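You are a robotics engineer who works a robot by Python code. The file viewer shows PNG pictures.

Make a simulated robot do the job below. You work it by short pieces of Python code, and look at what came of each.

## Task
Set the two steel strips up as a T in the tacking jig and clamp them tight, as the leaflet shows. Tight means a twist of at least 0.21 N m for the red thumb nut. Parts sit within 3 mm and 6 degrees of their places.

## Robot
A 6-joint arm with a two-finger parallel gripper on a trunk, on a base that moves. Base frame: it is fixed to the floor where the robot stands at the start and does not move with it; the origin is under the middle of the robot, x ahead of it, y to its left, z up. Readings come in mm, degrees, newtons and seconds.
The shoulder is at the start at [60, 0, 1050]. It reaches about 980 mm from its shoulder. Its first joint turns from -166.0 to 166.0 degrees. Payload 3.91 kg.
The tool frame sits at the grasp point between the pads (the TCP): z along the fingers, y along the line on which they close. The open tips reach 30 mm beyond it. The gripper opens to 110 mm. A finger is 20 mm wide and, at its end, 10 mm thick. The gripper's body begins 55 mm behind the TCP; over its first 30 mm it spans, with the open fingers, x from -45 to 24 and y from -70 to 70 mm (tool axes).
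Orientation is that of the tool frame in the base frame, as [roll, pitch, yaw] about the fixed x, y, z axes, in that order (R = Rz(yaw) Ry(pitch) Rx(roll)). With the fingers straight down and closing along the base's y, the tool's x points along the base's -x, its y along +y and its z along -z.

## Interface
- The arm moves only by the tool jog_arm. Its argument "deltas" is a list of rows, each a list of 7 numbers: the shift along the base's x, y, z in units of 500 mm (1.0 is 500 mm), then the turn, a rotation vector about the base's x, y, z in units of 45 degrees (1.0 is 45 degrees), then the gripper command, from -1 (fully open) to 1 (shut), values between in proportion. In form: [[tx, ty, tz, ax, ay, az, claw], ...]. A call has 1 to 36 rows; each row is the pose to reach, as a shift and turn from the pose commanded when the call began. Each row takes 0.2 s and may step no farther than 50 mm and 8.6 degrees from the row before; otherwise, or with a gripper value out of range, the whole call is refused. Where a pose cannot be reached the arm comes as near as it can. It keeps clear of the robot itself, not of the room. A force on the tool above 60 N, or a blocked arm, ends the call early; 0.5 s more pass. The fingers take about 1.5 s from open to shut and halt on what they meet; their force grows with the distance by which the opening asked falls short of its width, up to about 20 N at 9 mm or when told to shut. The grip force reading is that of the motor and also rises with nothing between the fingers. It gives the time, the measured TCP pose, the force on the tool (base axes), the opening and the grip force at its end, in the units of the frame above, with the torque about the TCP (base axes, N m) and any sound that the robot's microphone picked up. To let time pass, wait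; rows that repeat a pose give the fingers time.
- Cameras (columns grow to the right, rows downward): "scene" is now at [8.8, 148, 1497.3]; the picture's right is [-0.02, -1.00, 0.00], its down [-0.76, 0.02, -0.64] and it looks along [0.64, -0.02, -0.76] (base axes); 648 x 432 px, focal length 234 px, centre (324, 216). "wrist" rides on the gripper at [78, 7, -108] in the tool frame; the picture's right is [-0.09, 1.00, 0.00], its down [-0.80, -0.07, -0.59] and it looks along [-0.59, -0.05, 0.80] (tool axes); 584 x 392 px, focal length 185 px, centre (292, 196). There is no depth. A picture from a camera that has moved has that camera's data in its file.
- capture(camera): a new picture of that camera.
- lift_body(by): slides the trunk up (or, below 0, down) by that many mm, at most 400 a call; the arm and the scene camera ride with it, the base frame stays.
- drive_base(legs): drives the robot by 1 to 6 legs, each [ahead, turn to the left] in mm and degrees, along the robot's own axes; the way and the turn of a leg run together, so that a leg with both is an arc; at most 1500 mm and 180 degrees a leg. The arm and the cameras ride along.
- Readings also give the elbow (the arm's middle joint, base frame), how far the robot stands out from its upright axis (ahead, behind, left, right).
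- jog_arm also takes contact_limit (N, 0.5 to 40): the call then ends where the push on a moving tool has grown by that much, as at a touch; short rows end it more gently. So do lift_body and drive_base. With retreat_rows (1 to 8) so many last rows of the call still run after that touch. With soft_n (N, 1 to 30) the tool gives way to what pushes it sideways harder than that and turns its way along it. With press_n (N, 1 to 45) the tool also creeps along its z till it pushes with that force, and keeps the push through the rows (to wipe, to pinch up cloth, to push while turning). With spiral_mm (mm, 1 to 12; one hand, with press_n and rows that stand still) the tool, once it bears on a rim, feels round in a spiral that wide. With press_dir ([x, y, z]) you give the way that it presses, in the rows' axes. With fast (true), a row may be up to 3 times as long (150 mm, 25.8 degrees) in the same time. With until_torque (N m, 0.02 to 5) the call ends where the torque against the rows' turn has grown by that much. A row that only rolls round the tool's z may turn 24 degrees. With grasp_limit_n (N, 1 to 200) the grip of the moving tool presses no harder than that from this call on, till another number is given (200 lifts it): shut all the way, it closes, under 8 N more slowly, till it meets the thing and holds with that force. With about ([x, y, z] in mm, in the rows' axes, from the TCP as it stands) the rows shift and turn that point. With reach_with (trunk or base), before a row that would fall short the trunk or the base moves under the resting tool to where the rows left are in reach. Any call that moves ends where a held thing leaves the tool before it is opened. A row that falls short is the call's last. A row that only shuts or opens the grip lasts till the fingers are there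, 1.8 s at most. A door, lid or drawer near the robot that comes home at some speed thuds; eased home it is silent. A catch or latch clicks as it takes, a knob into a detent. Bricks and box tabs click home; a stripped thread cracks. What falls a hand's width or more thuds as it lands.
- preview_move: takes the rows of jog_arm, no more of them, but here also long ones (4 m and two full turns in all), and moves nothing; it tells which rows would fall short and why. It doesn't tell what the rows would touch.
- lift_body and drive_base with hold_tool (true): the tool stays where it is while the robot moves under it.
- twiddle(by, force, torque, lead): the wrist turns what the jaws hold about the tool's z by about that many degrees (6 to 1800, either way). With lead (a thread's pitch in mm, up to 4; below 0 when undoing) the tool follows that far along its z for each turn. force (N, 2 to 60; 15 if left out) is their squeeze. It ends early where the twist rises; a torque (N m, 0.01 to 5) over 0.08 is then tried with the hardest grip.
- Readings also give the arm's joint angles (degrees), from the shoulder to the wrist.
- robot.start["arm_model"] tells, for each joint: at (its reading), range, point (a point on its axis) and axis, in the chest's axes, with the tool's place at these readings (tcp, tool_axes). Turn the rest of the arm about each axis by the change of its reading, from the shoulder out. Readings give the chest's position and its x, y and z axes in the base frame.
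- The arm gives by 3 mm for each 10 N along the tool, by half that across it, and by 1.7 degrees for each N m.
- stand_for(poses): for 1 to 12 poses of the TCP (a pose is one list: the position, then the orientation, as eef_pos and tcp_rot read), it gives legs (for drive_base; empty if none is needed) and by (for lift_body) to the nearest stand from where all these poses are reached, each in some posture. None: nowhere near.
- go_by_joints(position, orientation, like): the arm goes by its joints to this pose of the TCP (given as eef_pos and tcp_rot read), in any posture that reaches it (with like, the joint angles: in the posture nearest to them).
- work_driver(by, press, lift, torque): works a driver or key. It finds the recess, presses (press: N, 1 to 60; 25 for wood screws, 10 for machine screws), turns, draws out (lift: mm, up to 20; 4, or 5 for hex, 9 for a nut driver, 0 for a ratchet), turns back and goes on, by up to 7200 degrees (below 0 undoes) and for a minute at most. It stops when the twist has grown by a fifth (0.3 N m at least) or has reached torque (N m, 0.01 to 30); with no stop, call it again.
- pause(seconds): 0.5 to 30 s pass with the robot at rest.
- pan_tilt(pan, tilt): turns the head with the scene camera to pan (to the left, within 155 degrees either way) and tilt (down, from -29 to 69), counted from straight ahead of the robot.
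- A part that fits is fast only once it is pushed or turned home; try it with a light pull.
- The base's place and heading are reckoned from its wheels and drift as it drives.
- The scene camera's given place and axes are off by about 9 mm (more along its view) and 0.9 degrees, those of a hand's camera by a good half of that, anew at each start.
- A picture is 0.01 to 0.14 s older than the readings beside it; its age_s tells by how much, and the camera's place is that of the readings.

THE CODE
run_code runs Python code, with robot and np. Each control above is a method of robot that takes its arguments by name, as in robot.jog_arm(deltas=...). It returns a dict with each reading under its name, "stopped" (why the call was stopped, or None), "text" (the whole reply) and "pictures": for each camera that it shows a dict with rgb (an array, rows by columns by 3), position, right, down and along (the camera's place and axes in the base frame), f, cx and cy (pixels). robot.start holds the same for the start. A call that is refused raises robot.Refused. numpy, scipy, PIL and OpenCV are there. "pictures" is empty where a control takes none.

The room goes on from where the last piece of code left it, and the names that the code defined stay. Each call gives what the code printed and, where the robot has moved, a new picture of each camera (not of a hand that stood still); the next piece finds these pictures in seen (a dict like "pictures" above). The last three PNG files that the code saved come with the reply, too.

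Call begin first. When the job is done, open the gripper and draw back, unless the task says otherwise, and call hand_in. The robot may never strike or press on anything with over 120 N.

Request:
begin()

```text
The code runs in /workdir/runs/start0.
clock: 0.0
eef_pos: [170.4, 306.0, 1223.0]
tcp_rot: [180.0, 0.0, 180.0]
contact_force: [0.3, -0.5, -1.2]
ft_torque: [0.04, 0.0, 0.0]
finger_gap: 109.8
finger_force: 0.1
joint angles: [-70.4, -11.8, 0.0, 110.9, 0.0, 80.9, 70.4]
elbow: [45.5, -43.9, 1449.0]
trunk travel left (down, up): [-475.0, 135.0]
robot x, y, heading: [-3.1, -2.6, 0.2]
stands out: [260.0, 260.0, 377.0, 263.0]
chest position: [0.2, 0.5, 1050.8]
chest axes: [[1.0, 0.0, 0.0], [0.0, 1.0, 0.0], [0.0, 0.0, 1.0]]
head pan, tilt: [-1.4, 49.9]
at 0 s; pictures: scene, wrist
```

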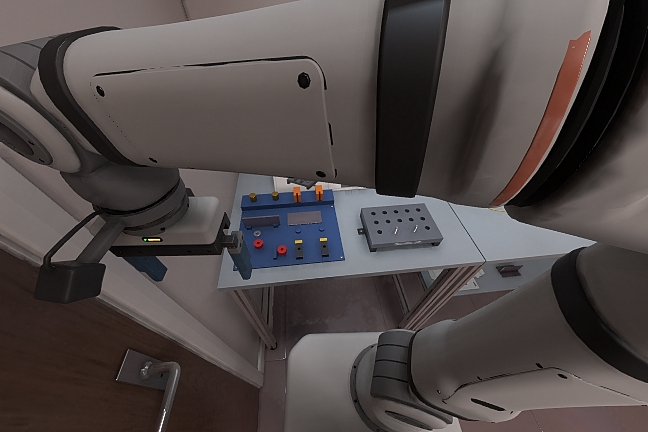

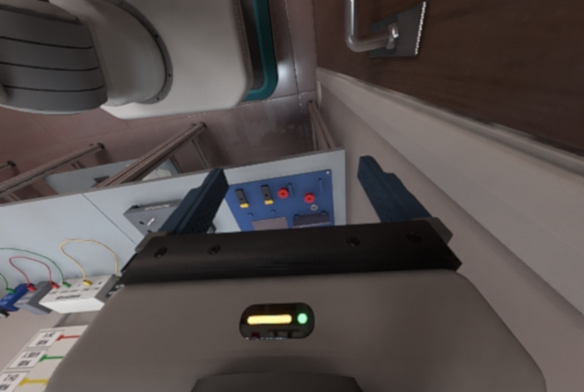

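```python
import json
from PIL import Image
s=robot.start
for k,v in s.items():
    if k!='pictures': print(k, v)
for c,p in s['pictures'].items():
    print(c,{k:v for k,v in p.items() if k!='rgb'})
def crop(p,box,sc,name):
    im=Image.fromarray(np.asarray(p['rgb']).astype(np.uint8)).crop(box)
    im=im.resize((int(im.width*sc),int(im.height*sc)),Image.LANCZOS); im.save(name)
crop(s['pictures']['scene'],(200,160,480,300),4,'a.png')
```

```text
stopped None
text clock: 0.0
eef_pos: [170.4, 306.0, 1223.0]
tcp_rot: [180.0, 0.0, 180.0]
contact_force: [0.3, -0.5, -1.2]
ft_torque: [0.04, 0.0, 0.0]
finger_gap: 109.8
finger_force: 0.1
joint angles: [-70.4, -11.8, 0.0, 110.9, 0.0, 80.9, 70.4]
elbow: [45.5, -43.9, 1449.0]
trunk travel left (down, up): [-475.0, 135.0]
robot x, y, heading: [-3.1, -2.6, 0.2]
stands out: [260.0, 260.0, 377.0, 263.0]
chest position: [0.2, 0.5, 1050.8]
chest axes: [[1.0, 0.0, 0.0], [0.0, 1.0, 0.0], [0.0, 0.0, 1.0]]
head pan, tilt: [-1.4, 49.9]
clock 0.0
eef_pos [170.4, 306.0, 1223.0]
tcp_rot [180.0, 0.0, 180.0]
contact_force [0.3, -0.5, -1.2]
ft_torque [0.04, 0.0, 0.0]
finger_gap 109.8
finger_force 0.1
joint angles [-70.4, -11.8, 0.0, 110.9, 0.0, 80.9, 70.4]
elbow [45.5, -43.9, 1449.0]
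trunk travel left (down, up) [-475.0, 135.0]
robot x, y, heading [-3.1, -2.6, 0.2]
stands out [260.0, 260.0, 377.0, 263.0]
chest position [0.2, 0.5, 1050.8]
chest axes [[1.0, 0.0, 0.0], [0.0, 1.0, 0.0], [0.0, 0.0, 1.0]]
head pan, tilt [-1.4, 49.9]
arm_model {'at': [-70.35, -11.83, 0.0, 110.88, 0.02, 80.94, 70.37], 'range': [[-164.0, 164.0], [-84.0, 118.0], [0.0, 0.0], [2.0, 147.0], [-164.0, 164.0], [-115.0, 115.0], [-172.0, 172.0]], 'point': [[60.0, 0.0, -159.8], [60.0, 0.0, 0.2], [51.8, -23.2, 117.6], [44.9, -42.5, 399.4], [86.2, 73.3, 418.1], [169.8, 307.3, 378.6], [169.8, 307.3, 308.6]], 'axis': [[0.0, 0.0, -1.0], [-0.9418, 0.3363, 0.0], [0.0, 0.0, 0.0], [-0.9418, 0.3363, 0.0], [0.3321, 0.9301, -0.1572], [-0.9418, 0.3363, 0.0003], [-0.0002, 0.0004, -1.0]], 'slides': [False, False, False, False, False, False, False], 'tcp': [169.7, 307.4, 173.6], 'tool_axes': [[-1.0, 0.0004, 0.0002], [0.0004, 1.0, 0.0004], [-0.0002, 0.0004, -1.0]]}
scene {'position': array([   8.8,  148. , 1497.3]), 'right': array([-0.0245, -0.9997,  0.    ]), 'down': array([-0.7646,  0.0187, -0.6442]), 'along': array([ 0.644 , -0.0158, -0.7649]), 'f': 234.1, 'cx': 324.0, 'cy': 216.0, 'age_s': 0.017}
wrist {'position': array([  94.2,  315.2, 1331.6]), 'right': array([ 8.92e-02,  9.96e-01, -2.00e-04]), 'down': array([ 0.8005, -0.0716,  0.5949]), 'along': array([ 0.5926, -0.0531, -0.8037]), 'f': 184.8, 'cx': 292.0, 'cy': 196.0, 'age_s': 0.023}
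at 0 s; pictures: a.png
```

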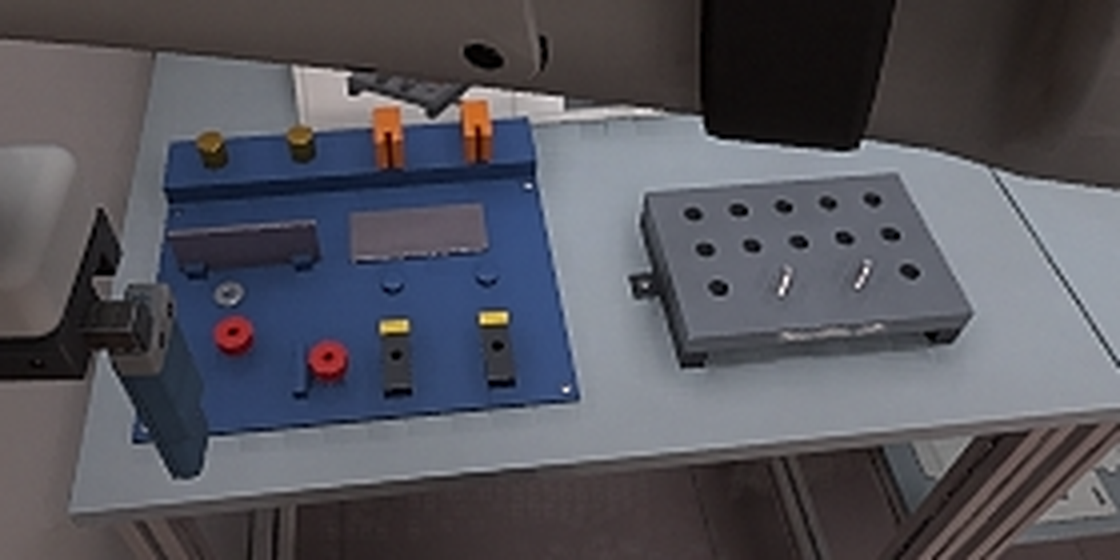

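```python
from scipy.spatial.transform import Rotation as Rot
def ray(p,u,v):
    d=np.array(p['along'])+np.array(p['right'])*(u-p['cx'])/p['f']+np.array(p['down'])*(v-p['cy'])/p['f']
    return np.array(p['position'],float), d/np.linalg.norm(d)
def tri(obs):
    A=np.zeros((3,3));b=np.zeros(3)
    for p,u,v in obs:
        o,d=ray(p,u,v);M=np.eye(3)-np.outer(d,d);A+=M;b+=M@o
    x=np.linalg.solve(A,b)
    res=[np.linalg.norm(np.cross(x-ray(p,u,v)[0],ray(p,u,v)[1])) for p,u,v in obs]
    return np.round(x,1),np.round(res,1)
def onz(p,u,v,z):
    o,d=ray(p,u,v);return np.round(o+d*(z-o[2])/d[2],1)
def proj(p,X):
    d=np.array(X,float)-p['position'];z=d@p['along']
    return np.array([p['cx']+p['f']*(d@p['right'])/z,p['cy']+p['f']*(d@p['down'])/z])
S0=s['pictures']['scene'];W0=s['pictures']['wrist']
print(tri([(S0,258,244),(W0,309,198)]),tri([(S0,282,250),(W0,283,193)]),tri([(S0,218,288),(W0,345,149)]))
for uv in [(218,288),(344,260),(334,190),(243,196),(370,245),(443,238),(425,204),(361,208),(486,262)]:
    print(uv,onz(S0,*uv,760))
```

```text
(array([394.2, 332.2, 928.8]), array([6.6, 6.6])) (array([380.8, 262.8, 915.1]), array([6.6, 6.6])) (array([285.3, 434. , 877.2]), array([5.6, 5.6]))
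(218, 288) [330.3 486.9 760. ]
(344, 260) [423.4  66.7 760. ]
(334, 190) [782.8  83.6 760. ]
(243, 196) [754.3 489.2 760. ]
(370, 245) [484.  -35.2 760. ]
(443, 238) [ 508.7 -318.5  760. ]
(425, 204) [ 686.4 -303.4  760. ]
(361, 208) [670.  -25.1 760. ]
(486, 262) [ 403.1 -434.2  760. ]
at 0 s; pictures: none, as the robot has not moved
```

```python
st={'r':s,'grip':-1.0}
def Rof(rpy): return Rot.from_euler('xyz',rpy,degrees=True)
DOWN=Rof([180,0,180])
def Ryaw(a,tilt=0):
    # tool pointing down, turned by a about base z; tilt: about tool y (positive: fingers swing toward tool +x)
    return Rot.from_euler('z',a,degrees=True)*DOWN*Rot.from_euler('y',tilt,degrees=True)
def g_of(w): return float(np.clip(1-2*w/110.0,-1,1))
def show(r):
    print('t',r['clock'],'pos',r['eef_pos'],'rot',r['tcp_rot'],'F',r['contact_force'],'T',r['ft_torque'],'gap',r['finger_gap'],'gf',r['finger_force'],'stop',r['stopped'])
    for l in r['text'].split('\n'):
        if not any(l.startswith(k) for k in ['clock','eef_pos','tcp_rot','contact_force','ft_torque','finger_','elbow','trunk travel','robot x','stands out','chest','head pan','joint angles']): print('   |',l)
def upd(r,quiet=False):
    st['r']=r
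    if not quiet: show(r)
    return r
def cur(): return np.array(st['r']['eef_pos'],float),Rof(st['r']['tcp_rot'])
def rows_to(pos=None,R=None,g=None,step=40,astep=7.5,p0=None,R0=None):
    pc,Rc=cur()
    if p0 is not None: pc=np.array(p0,float)
    if R0 is not None: Rc=R0
    d=np.zeros(3) if pos is None else np.array(pos,float)-pc
    rv=np.zeros(3) if R is None else (R*Rc.inv()).as_rotvec(degrees=True)
    n=int(max(1,np.ceil(np.linalg.norm(d)/step),np.ceil(np.linalg.norm(rv)/astep)))
    if g is None: g=st['grip']
    return [list(d*(i+1)/n/500)+list(rv*(i+1)/n/45)+[g] for i in range(n)]
def goto(pos=None,R=None,g=None,step=40,astep=7.5,hold=1,quiet=False,**kw):
    rows=rows_to(pos,R,g,step,astep)
    if g is not None: st['grip']=g
    assert len(rows)+hold<=36,len(rows)
    rows+= [rows[-1]]*hold
    return upd(robot.jog_arm(deltas=[[float(x) for x in r] for r in rows],**kw),quiet)
def rel(d,g=None,step=40,hold=1,quiet=False,**kw):
    return goto(cur()[0]+np.array(d,float),None,g,step,hold=hold,quiet=quiet,**kw)
def prev(pos,R=None):
    print(robot.preview_move(deltas=[[float(x) for x in r] for r in rows_to(pos,R)])['text'])
def cap(c='wrist'):
    return robot.capture(camera=c)['pictures'][c]
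prev([560,230,1130],DOWN)
r=goto([560,230,1130],DOWN)
print(r['joint angles'],r['pictures'].keys())
```

```text
every row is in reach
t 2.8 pos [560.2, 233.0, 1131.8] rot [180.0, -0.1, 180.0] F [-0.6, -0.8, 1.2] T [0.03, 0.01, 0.0] gap 109.8 gf 0.0 stop None
   | joints allow a turn about the tool's z of: [140.0, -190.0]
[-24.9, 22.2, 0.0, 84.4, 0.1, 73.4, 24.9] dict_keys([])
at 3 s; pictures: scene, wrist
```

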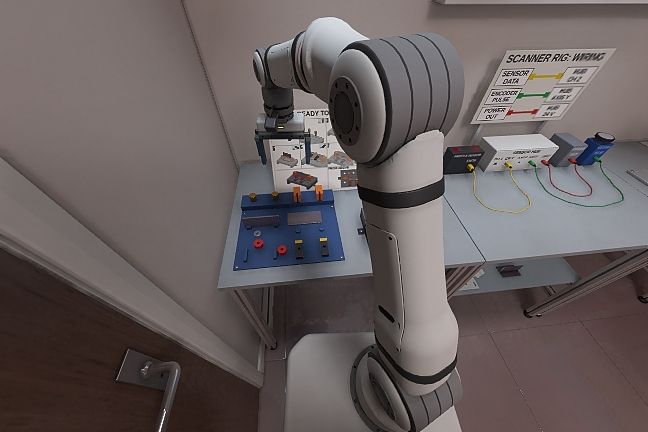

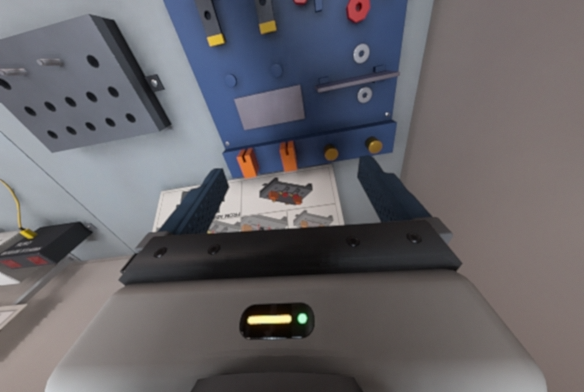

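```python
S1=seen['scene'];W1=seen['wrist']
crop(S1,(230,95,380,280),5,'a.png')
crop(W1,(130,0,430,240),3.5,'b.png')
print(tri([(S1,258,244),(W1,359,10)]),tri([(S1,319,187),(W1,246,160)]),tri([(S1,253,194),(W1,375,146)]))
print(tri([(S1,303,180),(W1,287,191)]))
```

```text
(array([433.3, 347.1, 857.5]), array([4.5, 4.5])) (array([617.3, 148. , 935.9]), array([3.1, 3.1])) (array([635. , 393. , 886.3]), array([2.5, 2.5]))
(array([735.8, 209.9, 867.8]), array([6.3, 6.3]))
at 3 s; pictures: a.png, b.png
```

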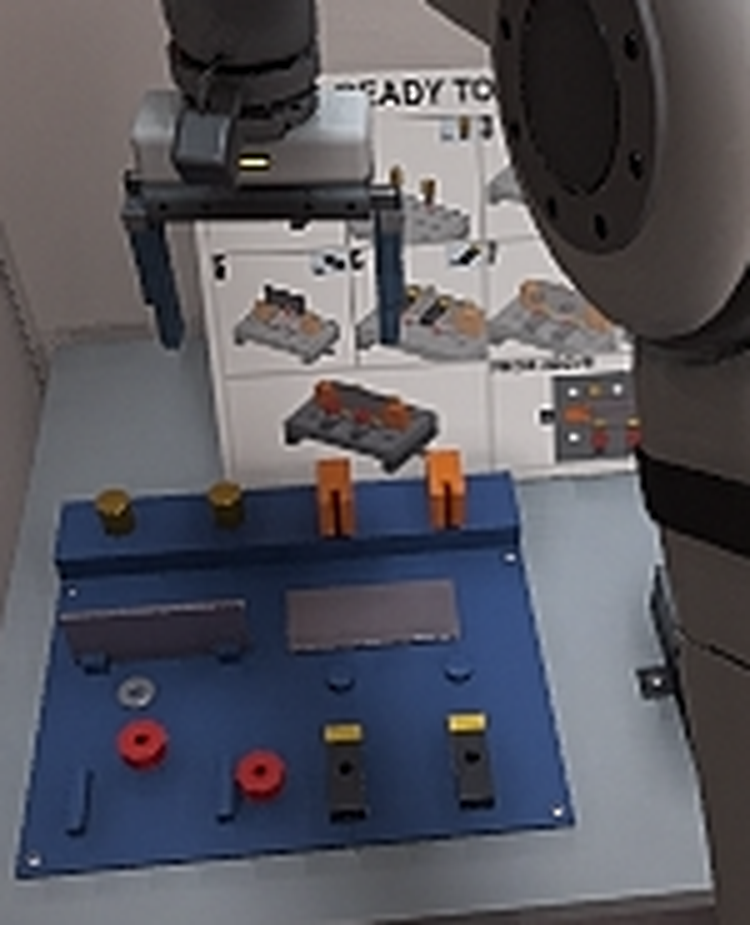

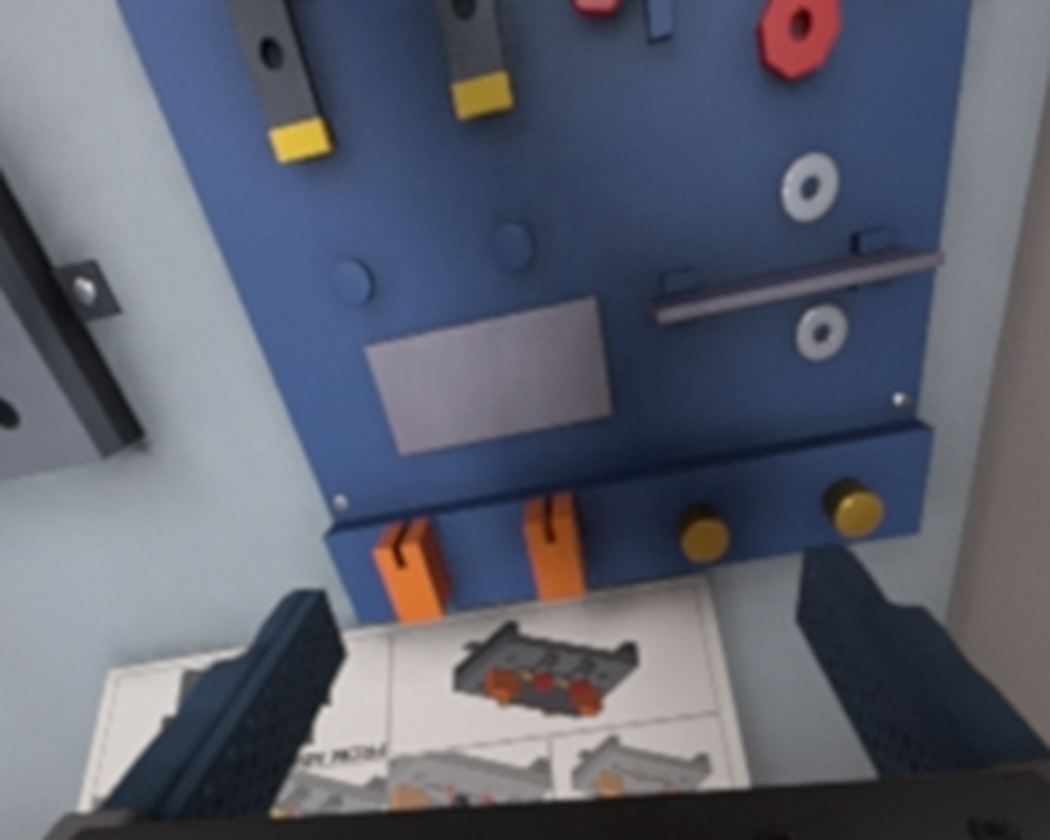

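```python
R=Ryaw(0,-35)
prev([650,150,1130],R)
r=goto([650,150,1130],R)
def wshow(box=None,sc=2.5,name='a.png',rot=True,p=None):
    p=p or cap()
    im=Image.fromarray(np.asarray(p['rgb']).astype(np.uint8))
    if box: im=im.crop(box)
    im=im.resize((int(im.width*sc),int(im.height*sc)),Image.BICUBIC)
    if rot: im=im.rotate(180)
    im.save(name);return p
L1=wshow((100,0,484,240),4)
```

```text
every row is in reach
t 4.5 pos [650.1, 148.3, 1128.6] rot [179.8, 35.1, -180.0] F [0.7, -0.5, 0.0] T [0.07, 0.02, 0.02] gap 109.8 gf 0.1 stop None
   | joints allow a turn about the tool's z of: [140.0, -200.0]
at 4 s; pictures: scene, wrist, a.png
```

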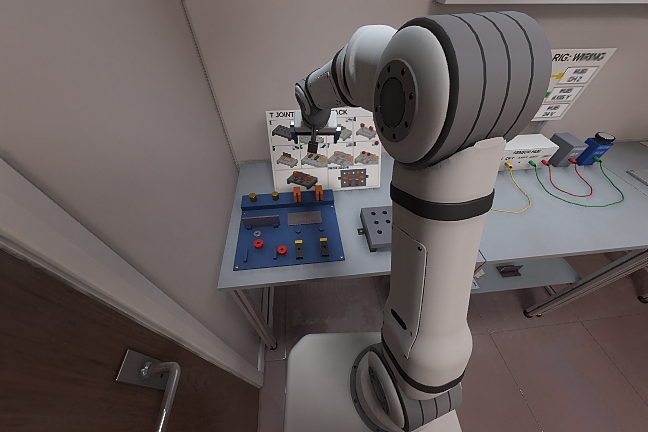

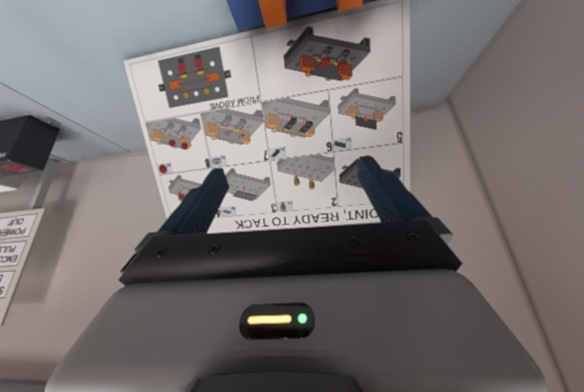

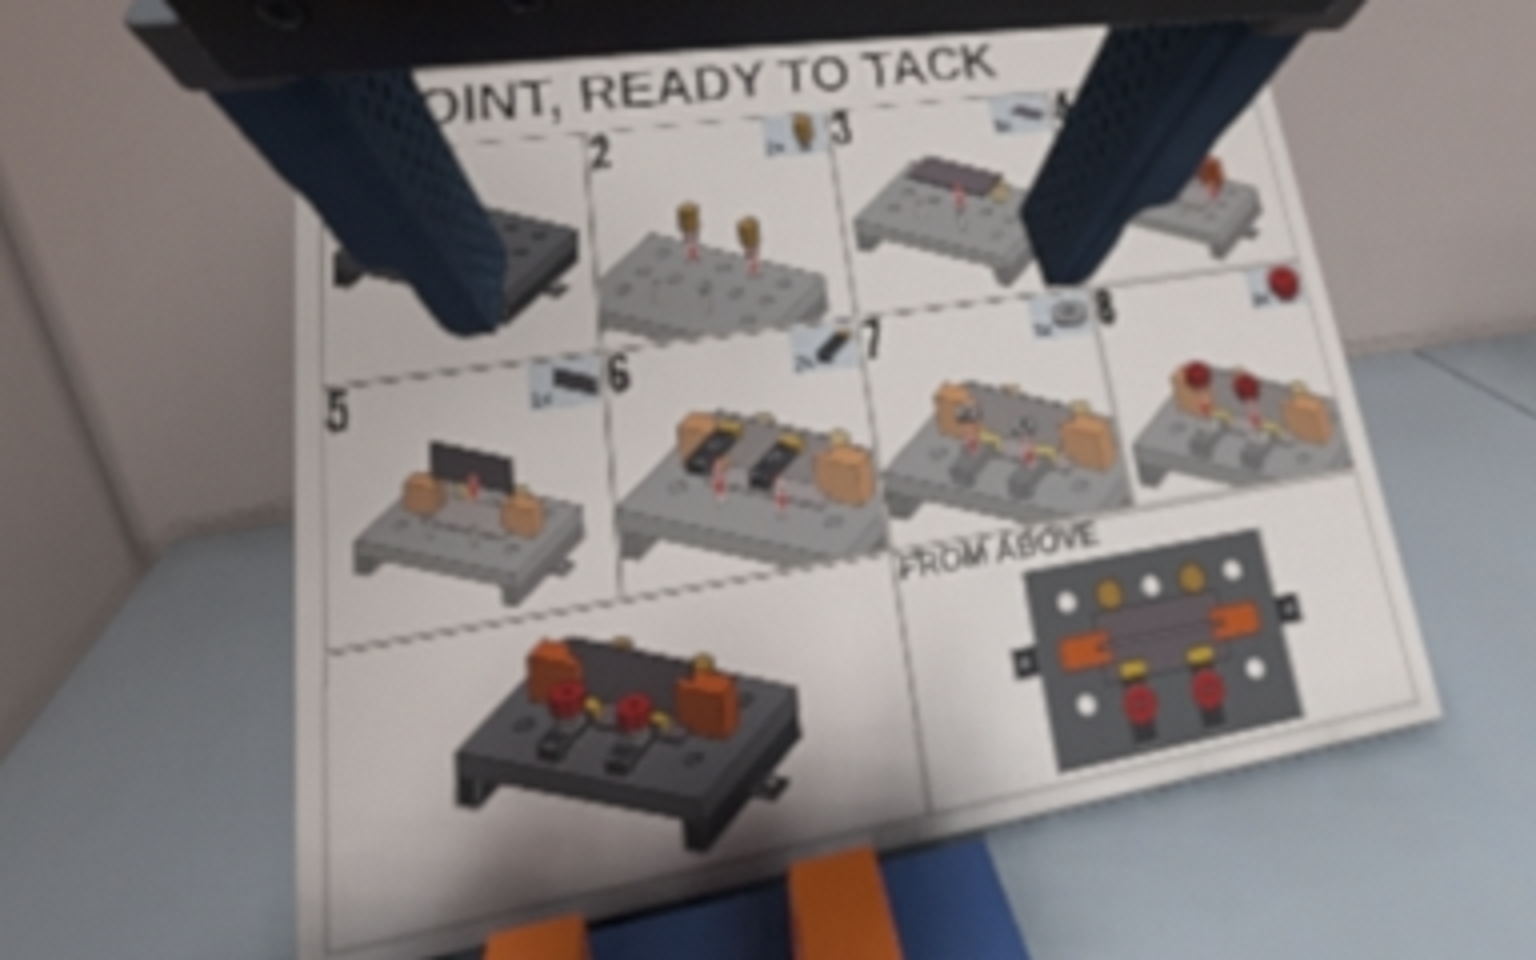

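```python
S2=seen['scene']
print('br',tri([(W1,160.9,190.9),(L1,123.75,61)]),tri([(W1,160.9,190.9),(L1,123.75,61),(S2,380,187)]))
crop(S2,(255,95,395,205),8,'a.png')
def rp(x,y): return (484-x/4,240-y/4)
print('T', tri([(L1,*rp(338,412)),(S2,273.5,148)]))
print('fromabove', tri([(L1,*rp(1170,645)),(S2,353,178)]))
print(L1['position'],L1['along'])
```

```text
br (array([ 744.1, -149.7,  817.3]), array([0.5, 0.5])) (array([ 709.6, -102.4,  860.8]), array([ 6.6,  8.9, 15.5]))
T (array([785.4, 320.2, 991. ]), array([7.2, 7.2]))
fromabove (array([714.7,  10.5, 902.1]), array([12.8, 12.8]))
[ 523.7  155.1 1172.9] [ 0.9474 -0.0501 -0.316 ]
at 4 s; pictures: a.png
```

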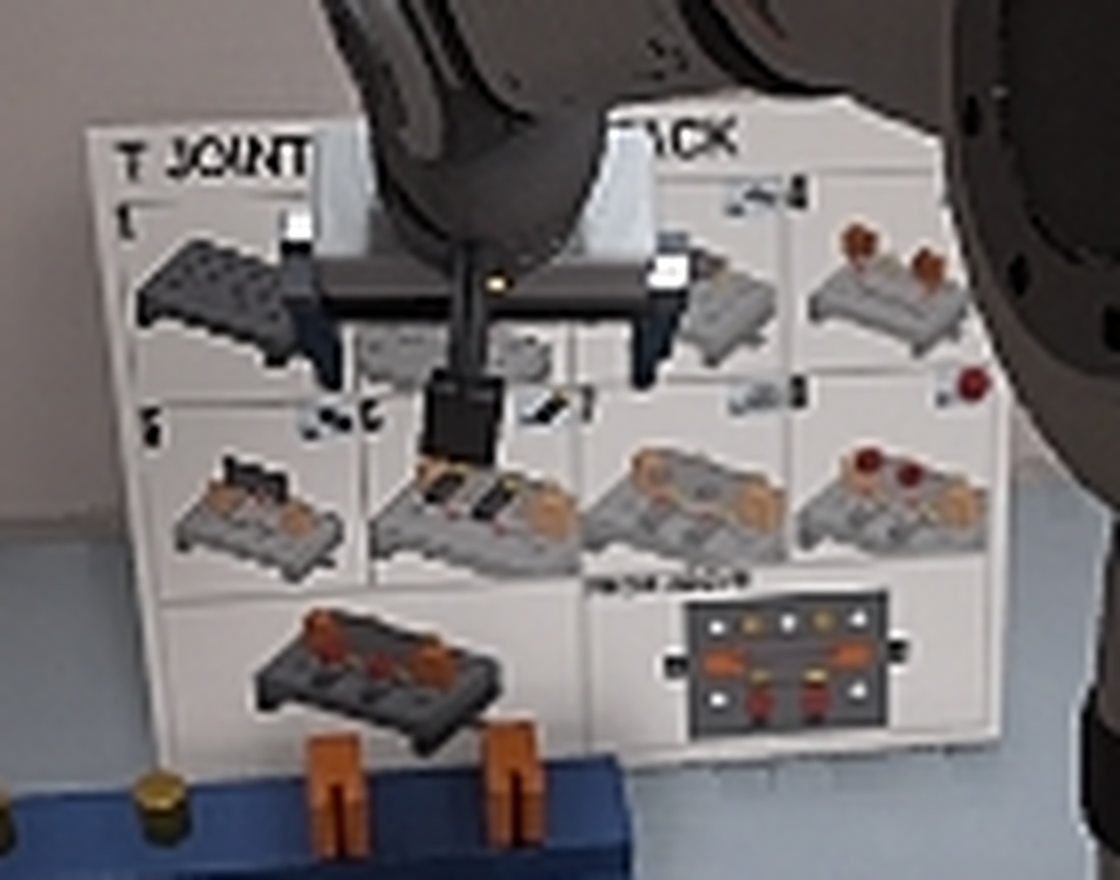

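```python
R=Ryaw(0,-50)
r=goto([680,240,1130],R)
L2=wshow((100,0,484,240),4,'a.png')
r=goto([680,0,1130],R)
L3=wshow((100,0,484,240),4,'b.png')
```

```text
t 6.3 pos [679.8, 238.2, 1130.2] rot [179.9, 49.9, 179.9] F [0.4, 0.2, -0.5] T [0.0, 0.01, 0.0] gap 109.8 gf 0.0 stop None
   | joints allow a turn about the tool's z of: [100.0, -240.0]
t 8.7 pos [680.5, 0.1, 1128.8] rot [179.9, 49.9, 179.9] F [0.0, -0.3, 0.4] T [0.01, 0.01, 0.01] gap 109.8 gf 0.0 stop None
   | joints allow a turn about the tool's z of: [170.0, -180.0]
at 9 s; pictures: scene, wrist, a.png, b.png
```

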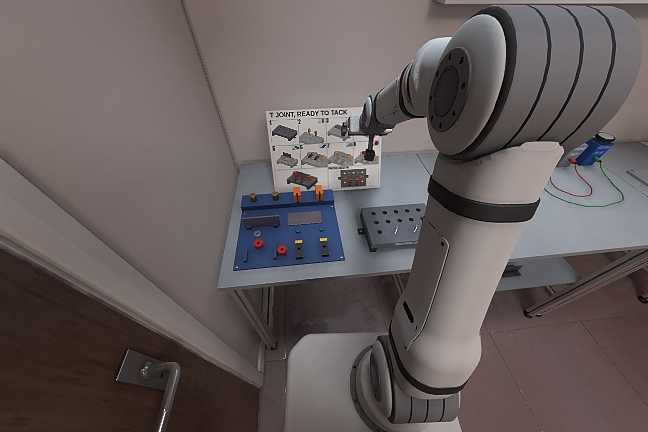

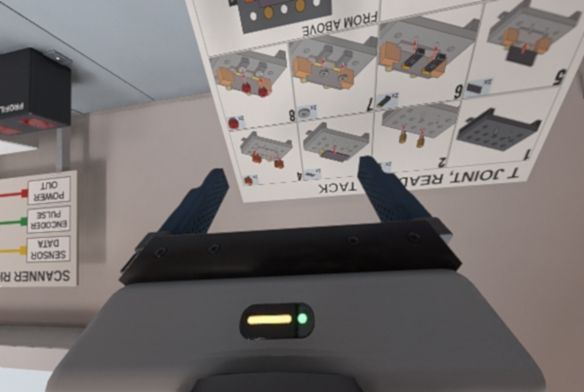

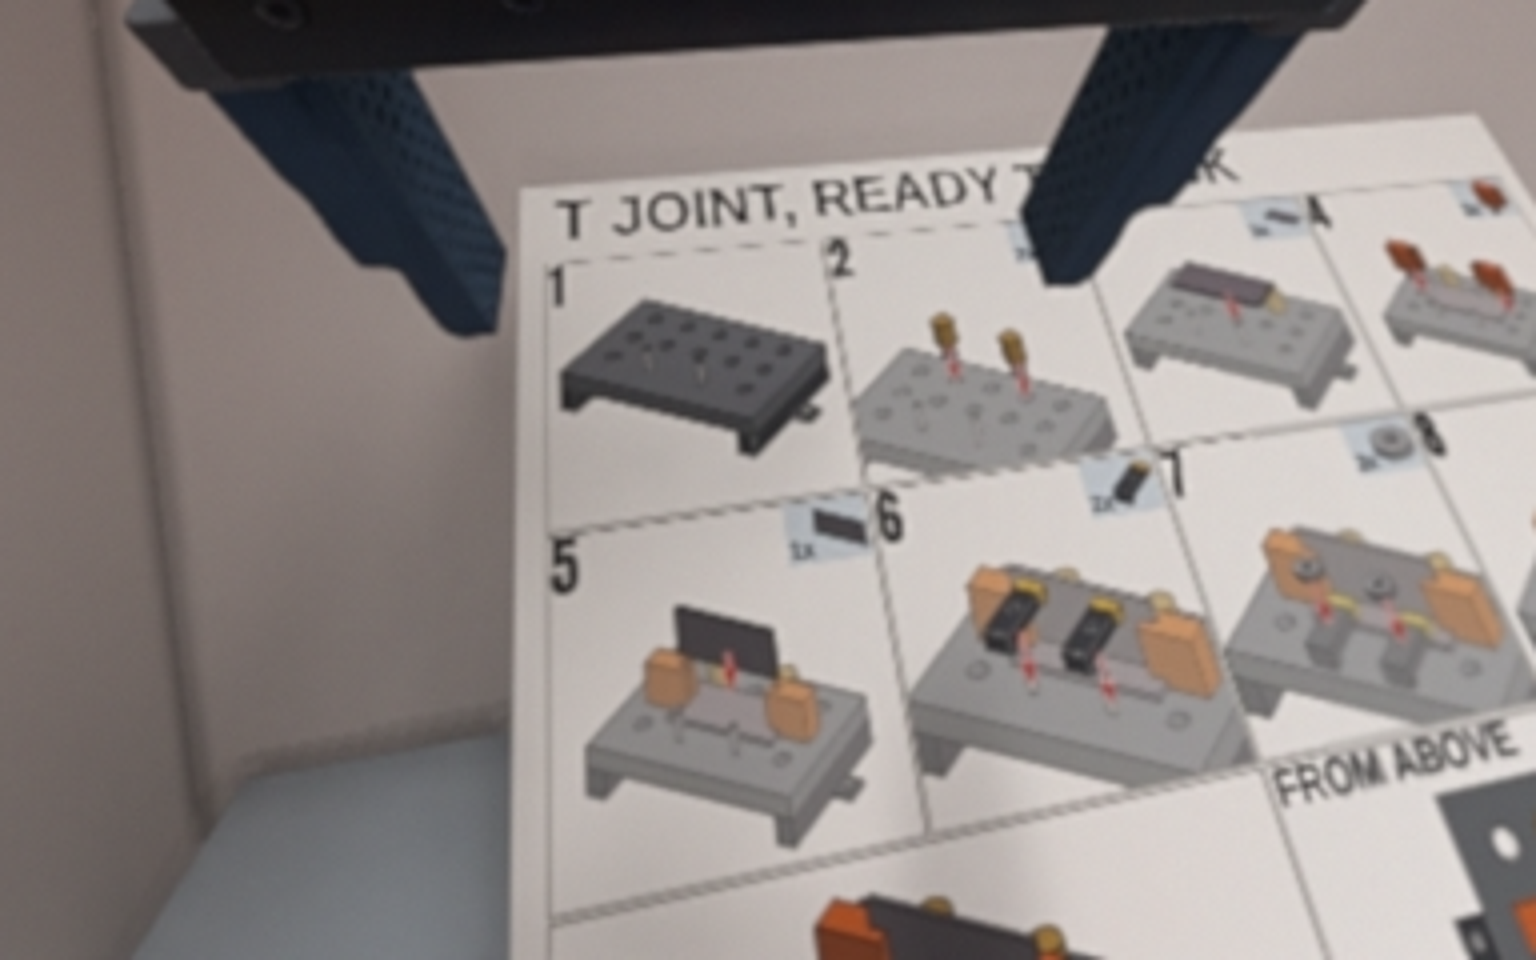

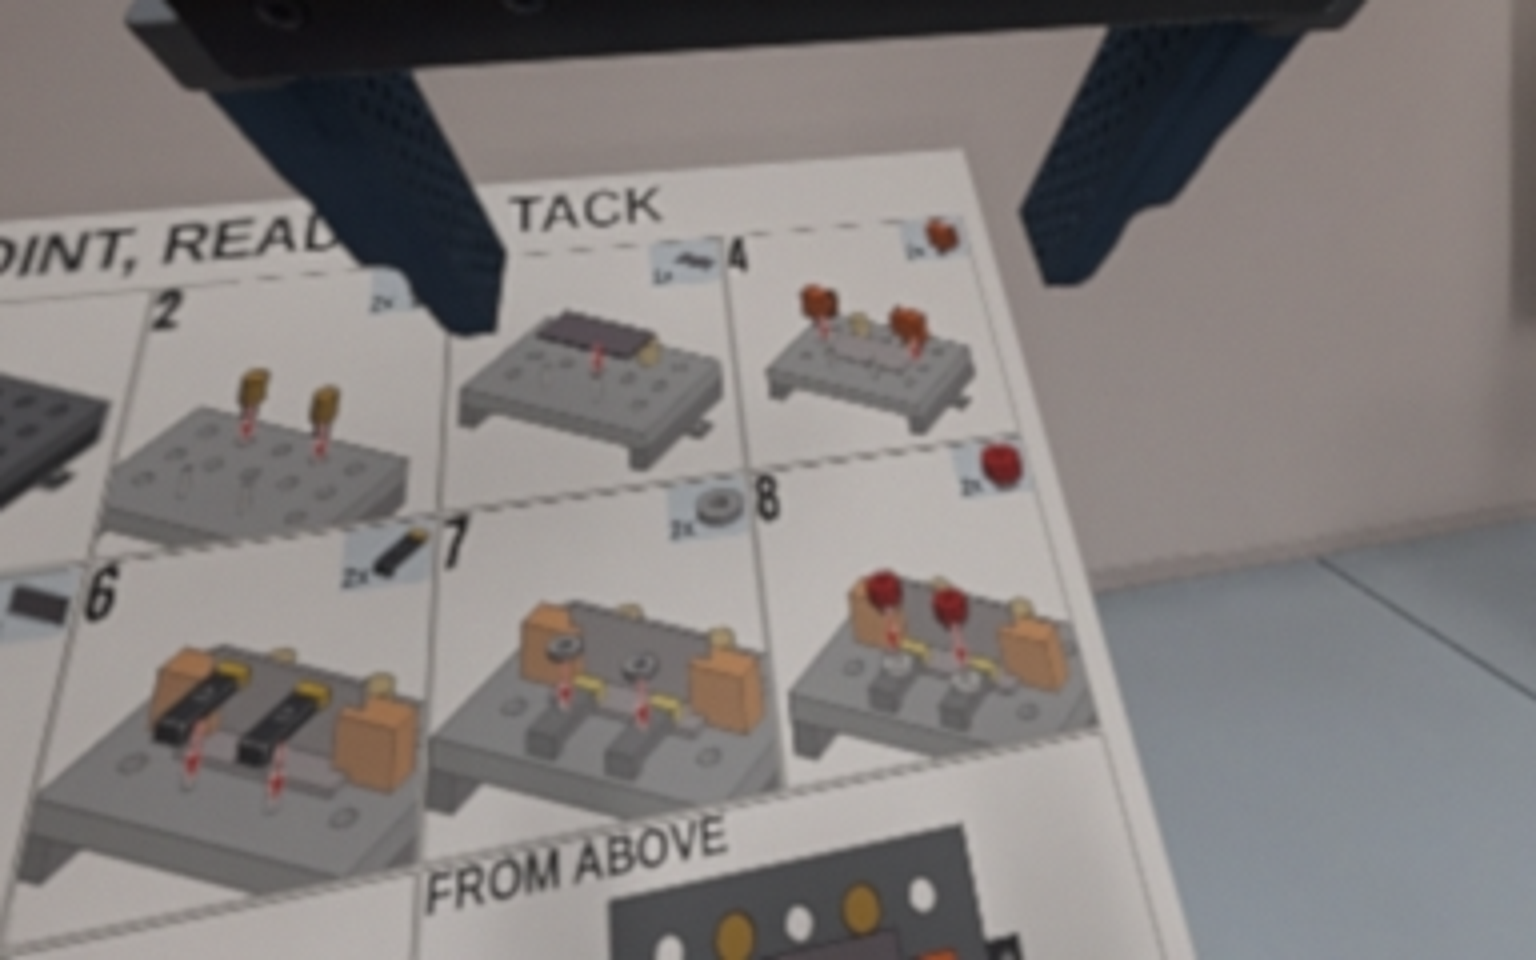

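```python
print('tr',tri([(L2,*rp(1476,115)),(L3,*rp(962,150))]))
print('2',tri([(L2,*rp(825,240)),(L3,*rp(152,290)),(L1,*rp(588,133))]))
print('8',tri([(L2,*rp(1413,412)),(L3,*rp(749,469)),(L1,*rp(1092,287))]))
print('FA',tri([(L2,*rp(1262,764)),(L3,*rp(419,864)),(L1,*rp(889,549))]))
print('plate tl',tri([(L2,*rp(1437,797)),(L3,*rp(609,901)),(L1,*rp(1023,573))]))
print('plate tr',tri([(L3,*rp(962,824)),(L1,*rp(1259,528))]))
```

```text
tr (array([ 866.9,  -95.2, 1124.1]), array([0., 0.]))
2 (array([ 817.3,  212.2, 1097.8]), array([0.5, 0.8, 1.2]))
8 (array([ 793.6,    7.8, 1023.5]), array([0.5, 0.4, 0.4]))
FA (array([742.4, 105. , 947. ]), array([0.3, 0.5, 0.4]))
plate tl (array([739.2,  54.2, 933.1]), array([0.8, 0.5, 0.4]))
plate tr (array([747.1, -46.4, 934.5]), array([0.3, 0.3]))
at 9 s; pictures: none, as the robot has not moved
```

```python
import cv2
R=Ryaw(0,-22)
r=goto([680,0,1060],R)
r=goto([682,0,985],R,contact_limit=8)
L4=cap()
P=np.array([[866.9,-95.2,1124.1],[817.3,212.2,1097.8],[793.6,7.8,1023.5],[742.4,105,947],[739.2,54.2,933.1],[747.1,-46.4,934.5]])
c=P.mean(0);n=np.linalg.svd(P-c)[2][2]; 
if n[0]>0:n=-n
ex=np.cross([0,0,1],n);ex/=np.linalg.norm(ex);ey=np.cross(n,ex)
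print(n,ex,ey,(P-c)@n)
def ortho(p,o,ex,ey,w,h,sc):
    # o: centre; ex: picture right; ey: picture up
    xs=(np.arange(int(w*sc))+0.5)/sc-w/2;ys=h/2-(np.arange(int(h*sc))+0.5)/sc
    X=np.array(o,float)+xs[None,:,None]*np.array(ex,float)+ys[:,None,None]*np.array(ey,float)
    d=X-p['position'];z=d@p['along']
    u=p['cx']+p['f']*(d@p['right'])/z;v=p['cy']+p['f']*(d@p['down'])/z
    return cv2.remap(np.asarray(p['rgb']).astype(np.uint8),(u-0.5).astype(np.float32),(v-0.5).astype(np.float32),cv2.INTER_CUBIC)
o=(P[4]+P[5])/2-ey*38
Image.fromarray(ortho(L4,o,ex,ey,150,100,8)).save('a.png')
LF=(c,n,ex,ey)
```

```text
t 10.2 pos [679.7, 2.0, 1060.8] rot [-179.8, 22.0, -180.0] F [-0.8, 0.1, -0.2] T [-0.01, 0.04, 0.03] gap 109.8 gf 0.1 stop None
   | joints allow a turn about the tool's z of: [170.0, -170.0]
t 13.7 pos [681.1, 0.9, 985.3] rot [-179.8, 22.0, -180.0] F [-0.7, 0.7, 0.1] T [0.01, 0.01, 0.01] gap 109.8 gf 0.1 stop None
   | joints allow a turn about the tool's z of: [170.0, -170.0]
[-0.85888725 -0.08868699  0.50442771] [ 0.10271189 -0.99471115  0.        ] [0.50175987 0.05181073 0.86345393] [-1.33367525  0.7383031   1.74257245 -1.49149566 -1.24930262  1.59359798]
at 14 s; pictures: scene, wrist, a.png
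```

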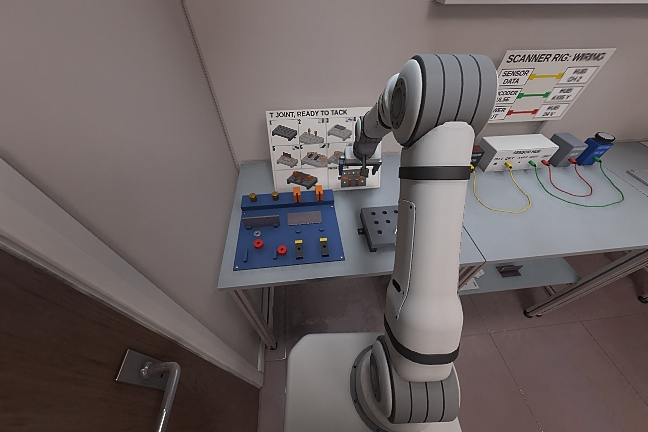

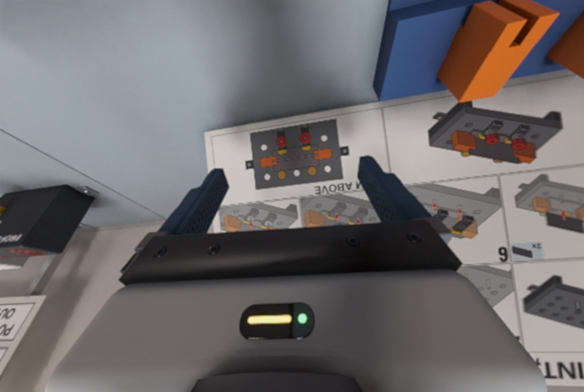

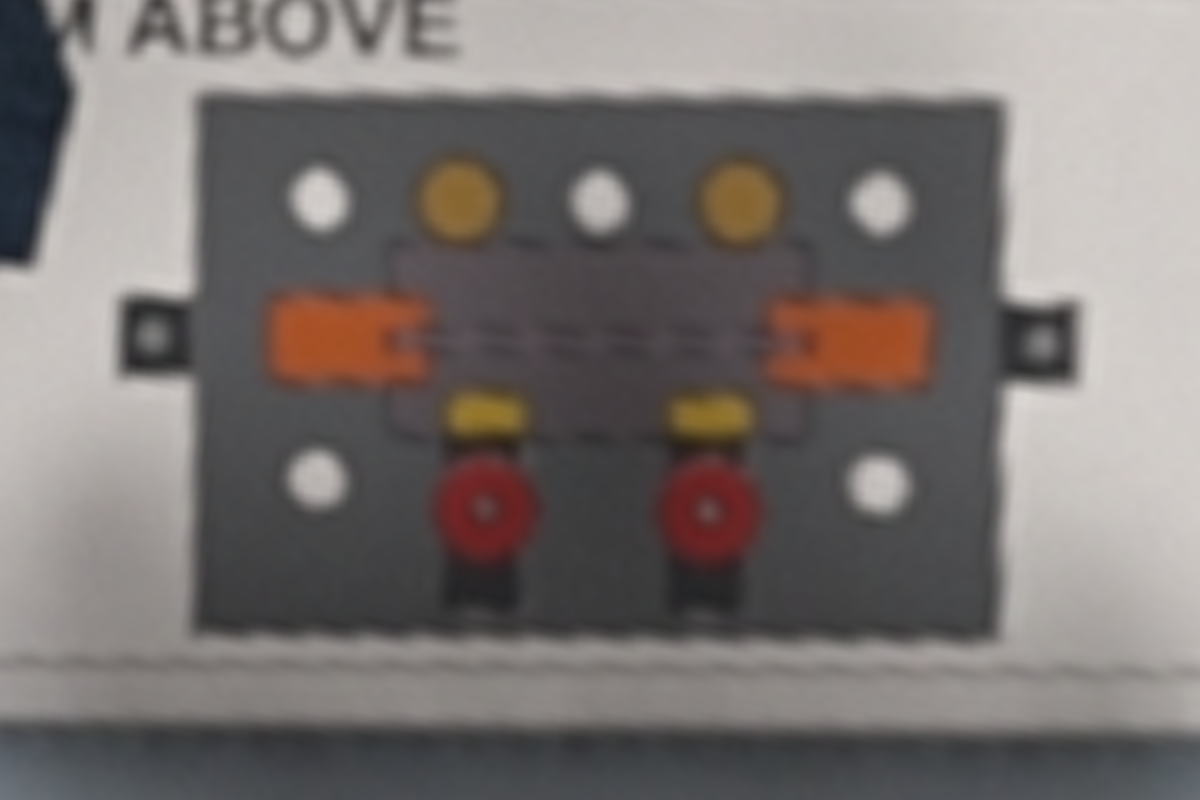

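```python
r=goto([660,0,1070],Ryaw(0,-15))
r=goto([560,-100,1030],DOWN)
J1=wshow((60,0,524,240),3)
```

```text
t 14.9 pos [659.5, 2.0, 1070.5] rot [179.9, 15.2, -179.9] F [0.0, -0.1, -0.3] T [-0.01, 0.0, -0.06] gap 109.8 gf 0.0 stop None
   | joints allow a turn about the tool's z of: [170.0, -170.0]
t 16.7 pos [558.8, -101.5, 1029.9] rot [179.8, -0.1, -179.7] F [0.2, -0.4, 0.5] T [0.01, 0.01, 0.02] gap 109.8 gf 0.1 stop None
   | joints allow a turn about the tool's z of: [180.0, -160.0]
at 17 s; pictures: scene, wrist, a.png
```

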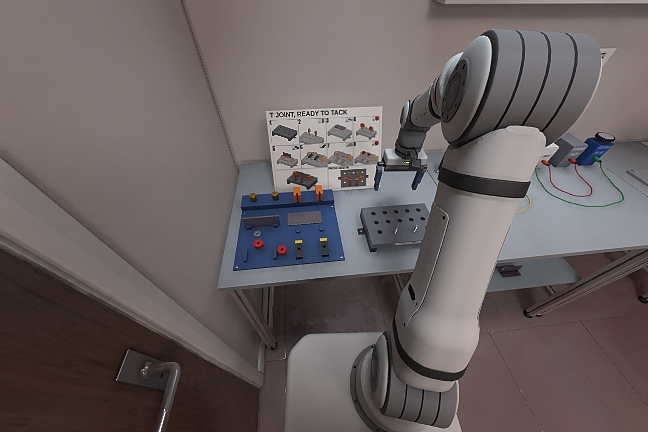

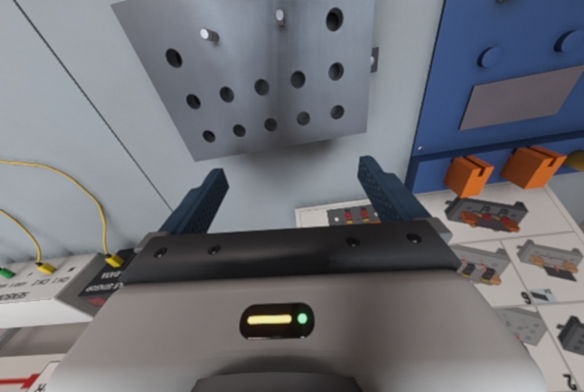

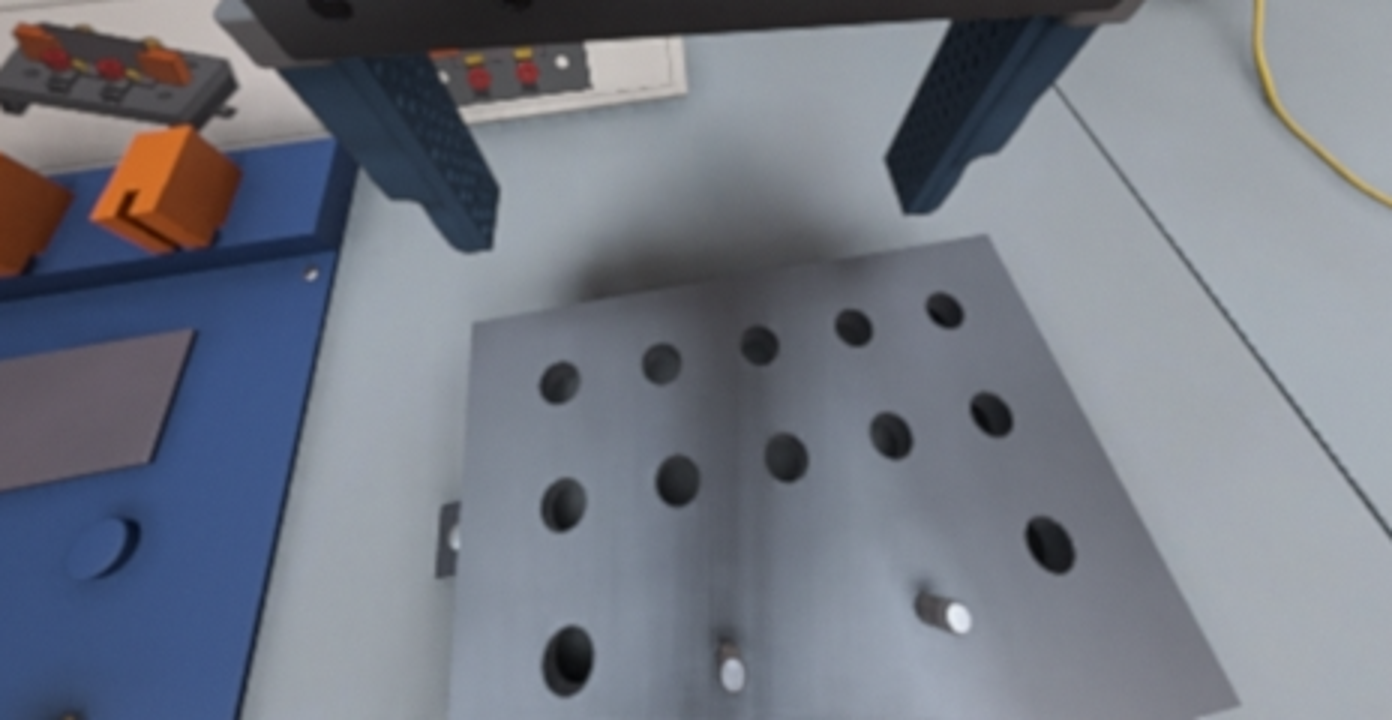

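```python
def snap():
    p=cap(); p=dict(p); p['tcp']=cur()[0]; p['R']=cur()[1]; return p
J1=dict(J1);J1['tcp']=cur()[0];J1['R']=cur()[1]
views=[J1]
for pos,yaw,tilt in [([490,-100,1010],0,0),([500,-110,1020],70,0),([500,-100,1020],130,0),([500,-100,1020],40,10),([500,-110,1020],-70,0),([500,-110,1020],-130,0),([500,-100,1080],-30,15)]:
    goto(pos,Ryaw(yaw,tilt),hold=3)
    views.append(snap())
def mosaic(ims,name,cols=2):
    h,w=ims[0].shape[:2];rows=(len(ims)+cols-1)//cols
    M=np.zeros((rows*h,cols*w,3),np.uint8)
    for i,im in enumerate(ims): M[i//cols*h:(i//cols+1)*h,i%cols*w:(i%cols+1)*w]=im
    Image.fromarray(M).save(name)
mosaic([np.asarray(v['rgb'])[:260] for v in views],'a.png')
```

```text
t 17.9 pos [489.8, -97.6, 1008.7] rot [-179.7, -0.1, 179.7] F [-1.0, -0.6, 0.0] T [0.02, 0.01, 0.0] gap 109.8 gf 0.1 stop None
   | mean force: [-0.32, 0.03, -0.14]
   | joints allow a turn about the tool's z of: [180.0, -160.0]
t 20.6 pos [503.9, -114.2, 1021.7] rot [179.8, 0.2, -109.9] F [0.9, -0.4, -0.5] T [-0.03, 0.0, 0.02] gap 109.8 gf 0.1 stop None
   | mean force: [0.09, -0.23, 0.01]
   | joints allow a turn about the tool's z of: [250.0, -80.0]
t 22.9 pos [497.6, -98.8, 1018.8] rot [-180.0, -0.2, -50.1] F [0.7, -0.4, 0.1] T [0.01, -0.01, 0.01] gap 109.8 gf 0.2 stop None
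   | mean force: [0.04, -0.06, 0.11]
   | joints allow a turn about the tool's z of: [310.0, -30.0]
t 26.2 pos [500.8, -100.6, 1020.6] rot [-179.7, -9.9, -139.7] F [-0.4, -0.2, -0.4] T [-0.01, 0.01, 0.03] gap 109.8 gf 0.0 stop None
   | mean force: [-0.13, 0.23, 0.52]
   | joints allow a turn about the tool's z of: [210.0, -120.0]
t 29.9 pos [499.4, -110.5, 1020.8] rot [-180.0, 0.2, 109.6] F [0.4, 0.1, -0.2] T [0.0, -0.01, -0.02] gap 109.8 gf 0.0 stop None
   | mean force: [-0.1, 0.29, -0.24]
   | joints allow a turn about the tool's z of: [110.0, -220.0]
t 32.2 pos [499.7, -109.5, 1017.9] rot [179.7, -0.2, 50.2] F [0.7, -0.2, 0.1] T [0.0, 0.02, -0.01] gap 109.8 gf 0.1 stop None
   | mean force: [-0.09, 0.44, 0.13]
   | joints allow a turn about the tool's z of: [50.0, -280.0]
t 35.7 pos [501.0, -100.0, 1080.3] rot [179.9, -14.9, 150.1] F [-0.2, 0.3, 0.2] T [-0.01, 0.0, 0.03] gap 109.8 gf 0.0 stop None
   | mean force: [-0.21, -0.36, -0.13]
   | joints allow a turn about the tool's z of: [150.0, -180.0]
at 36 s; pictures: scene, wrist, a.png
```

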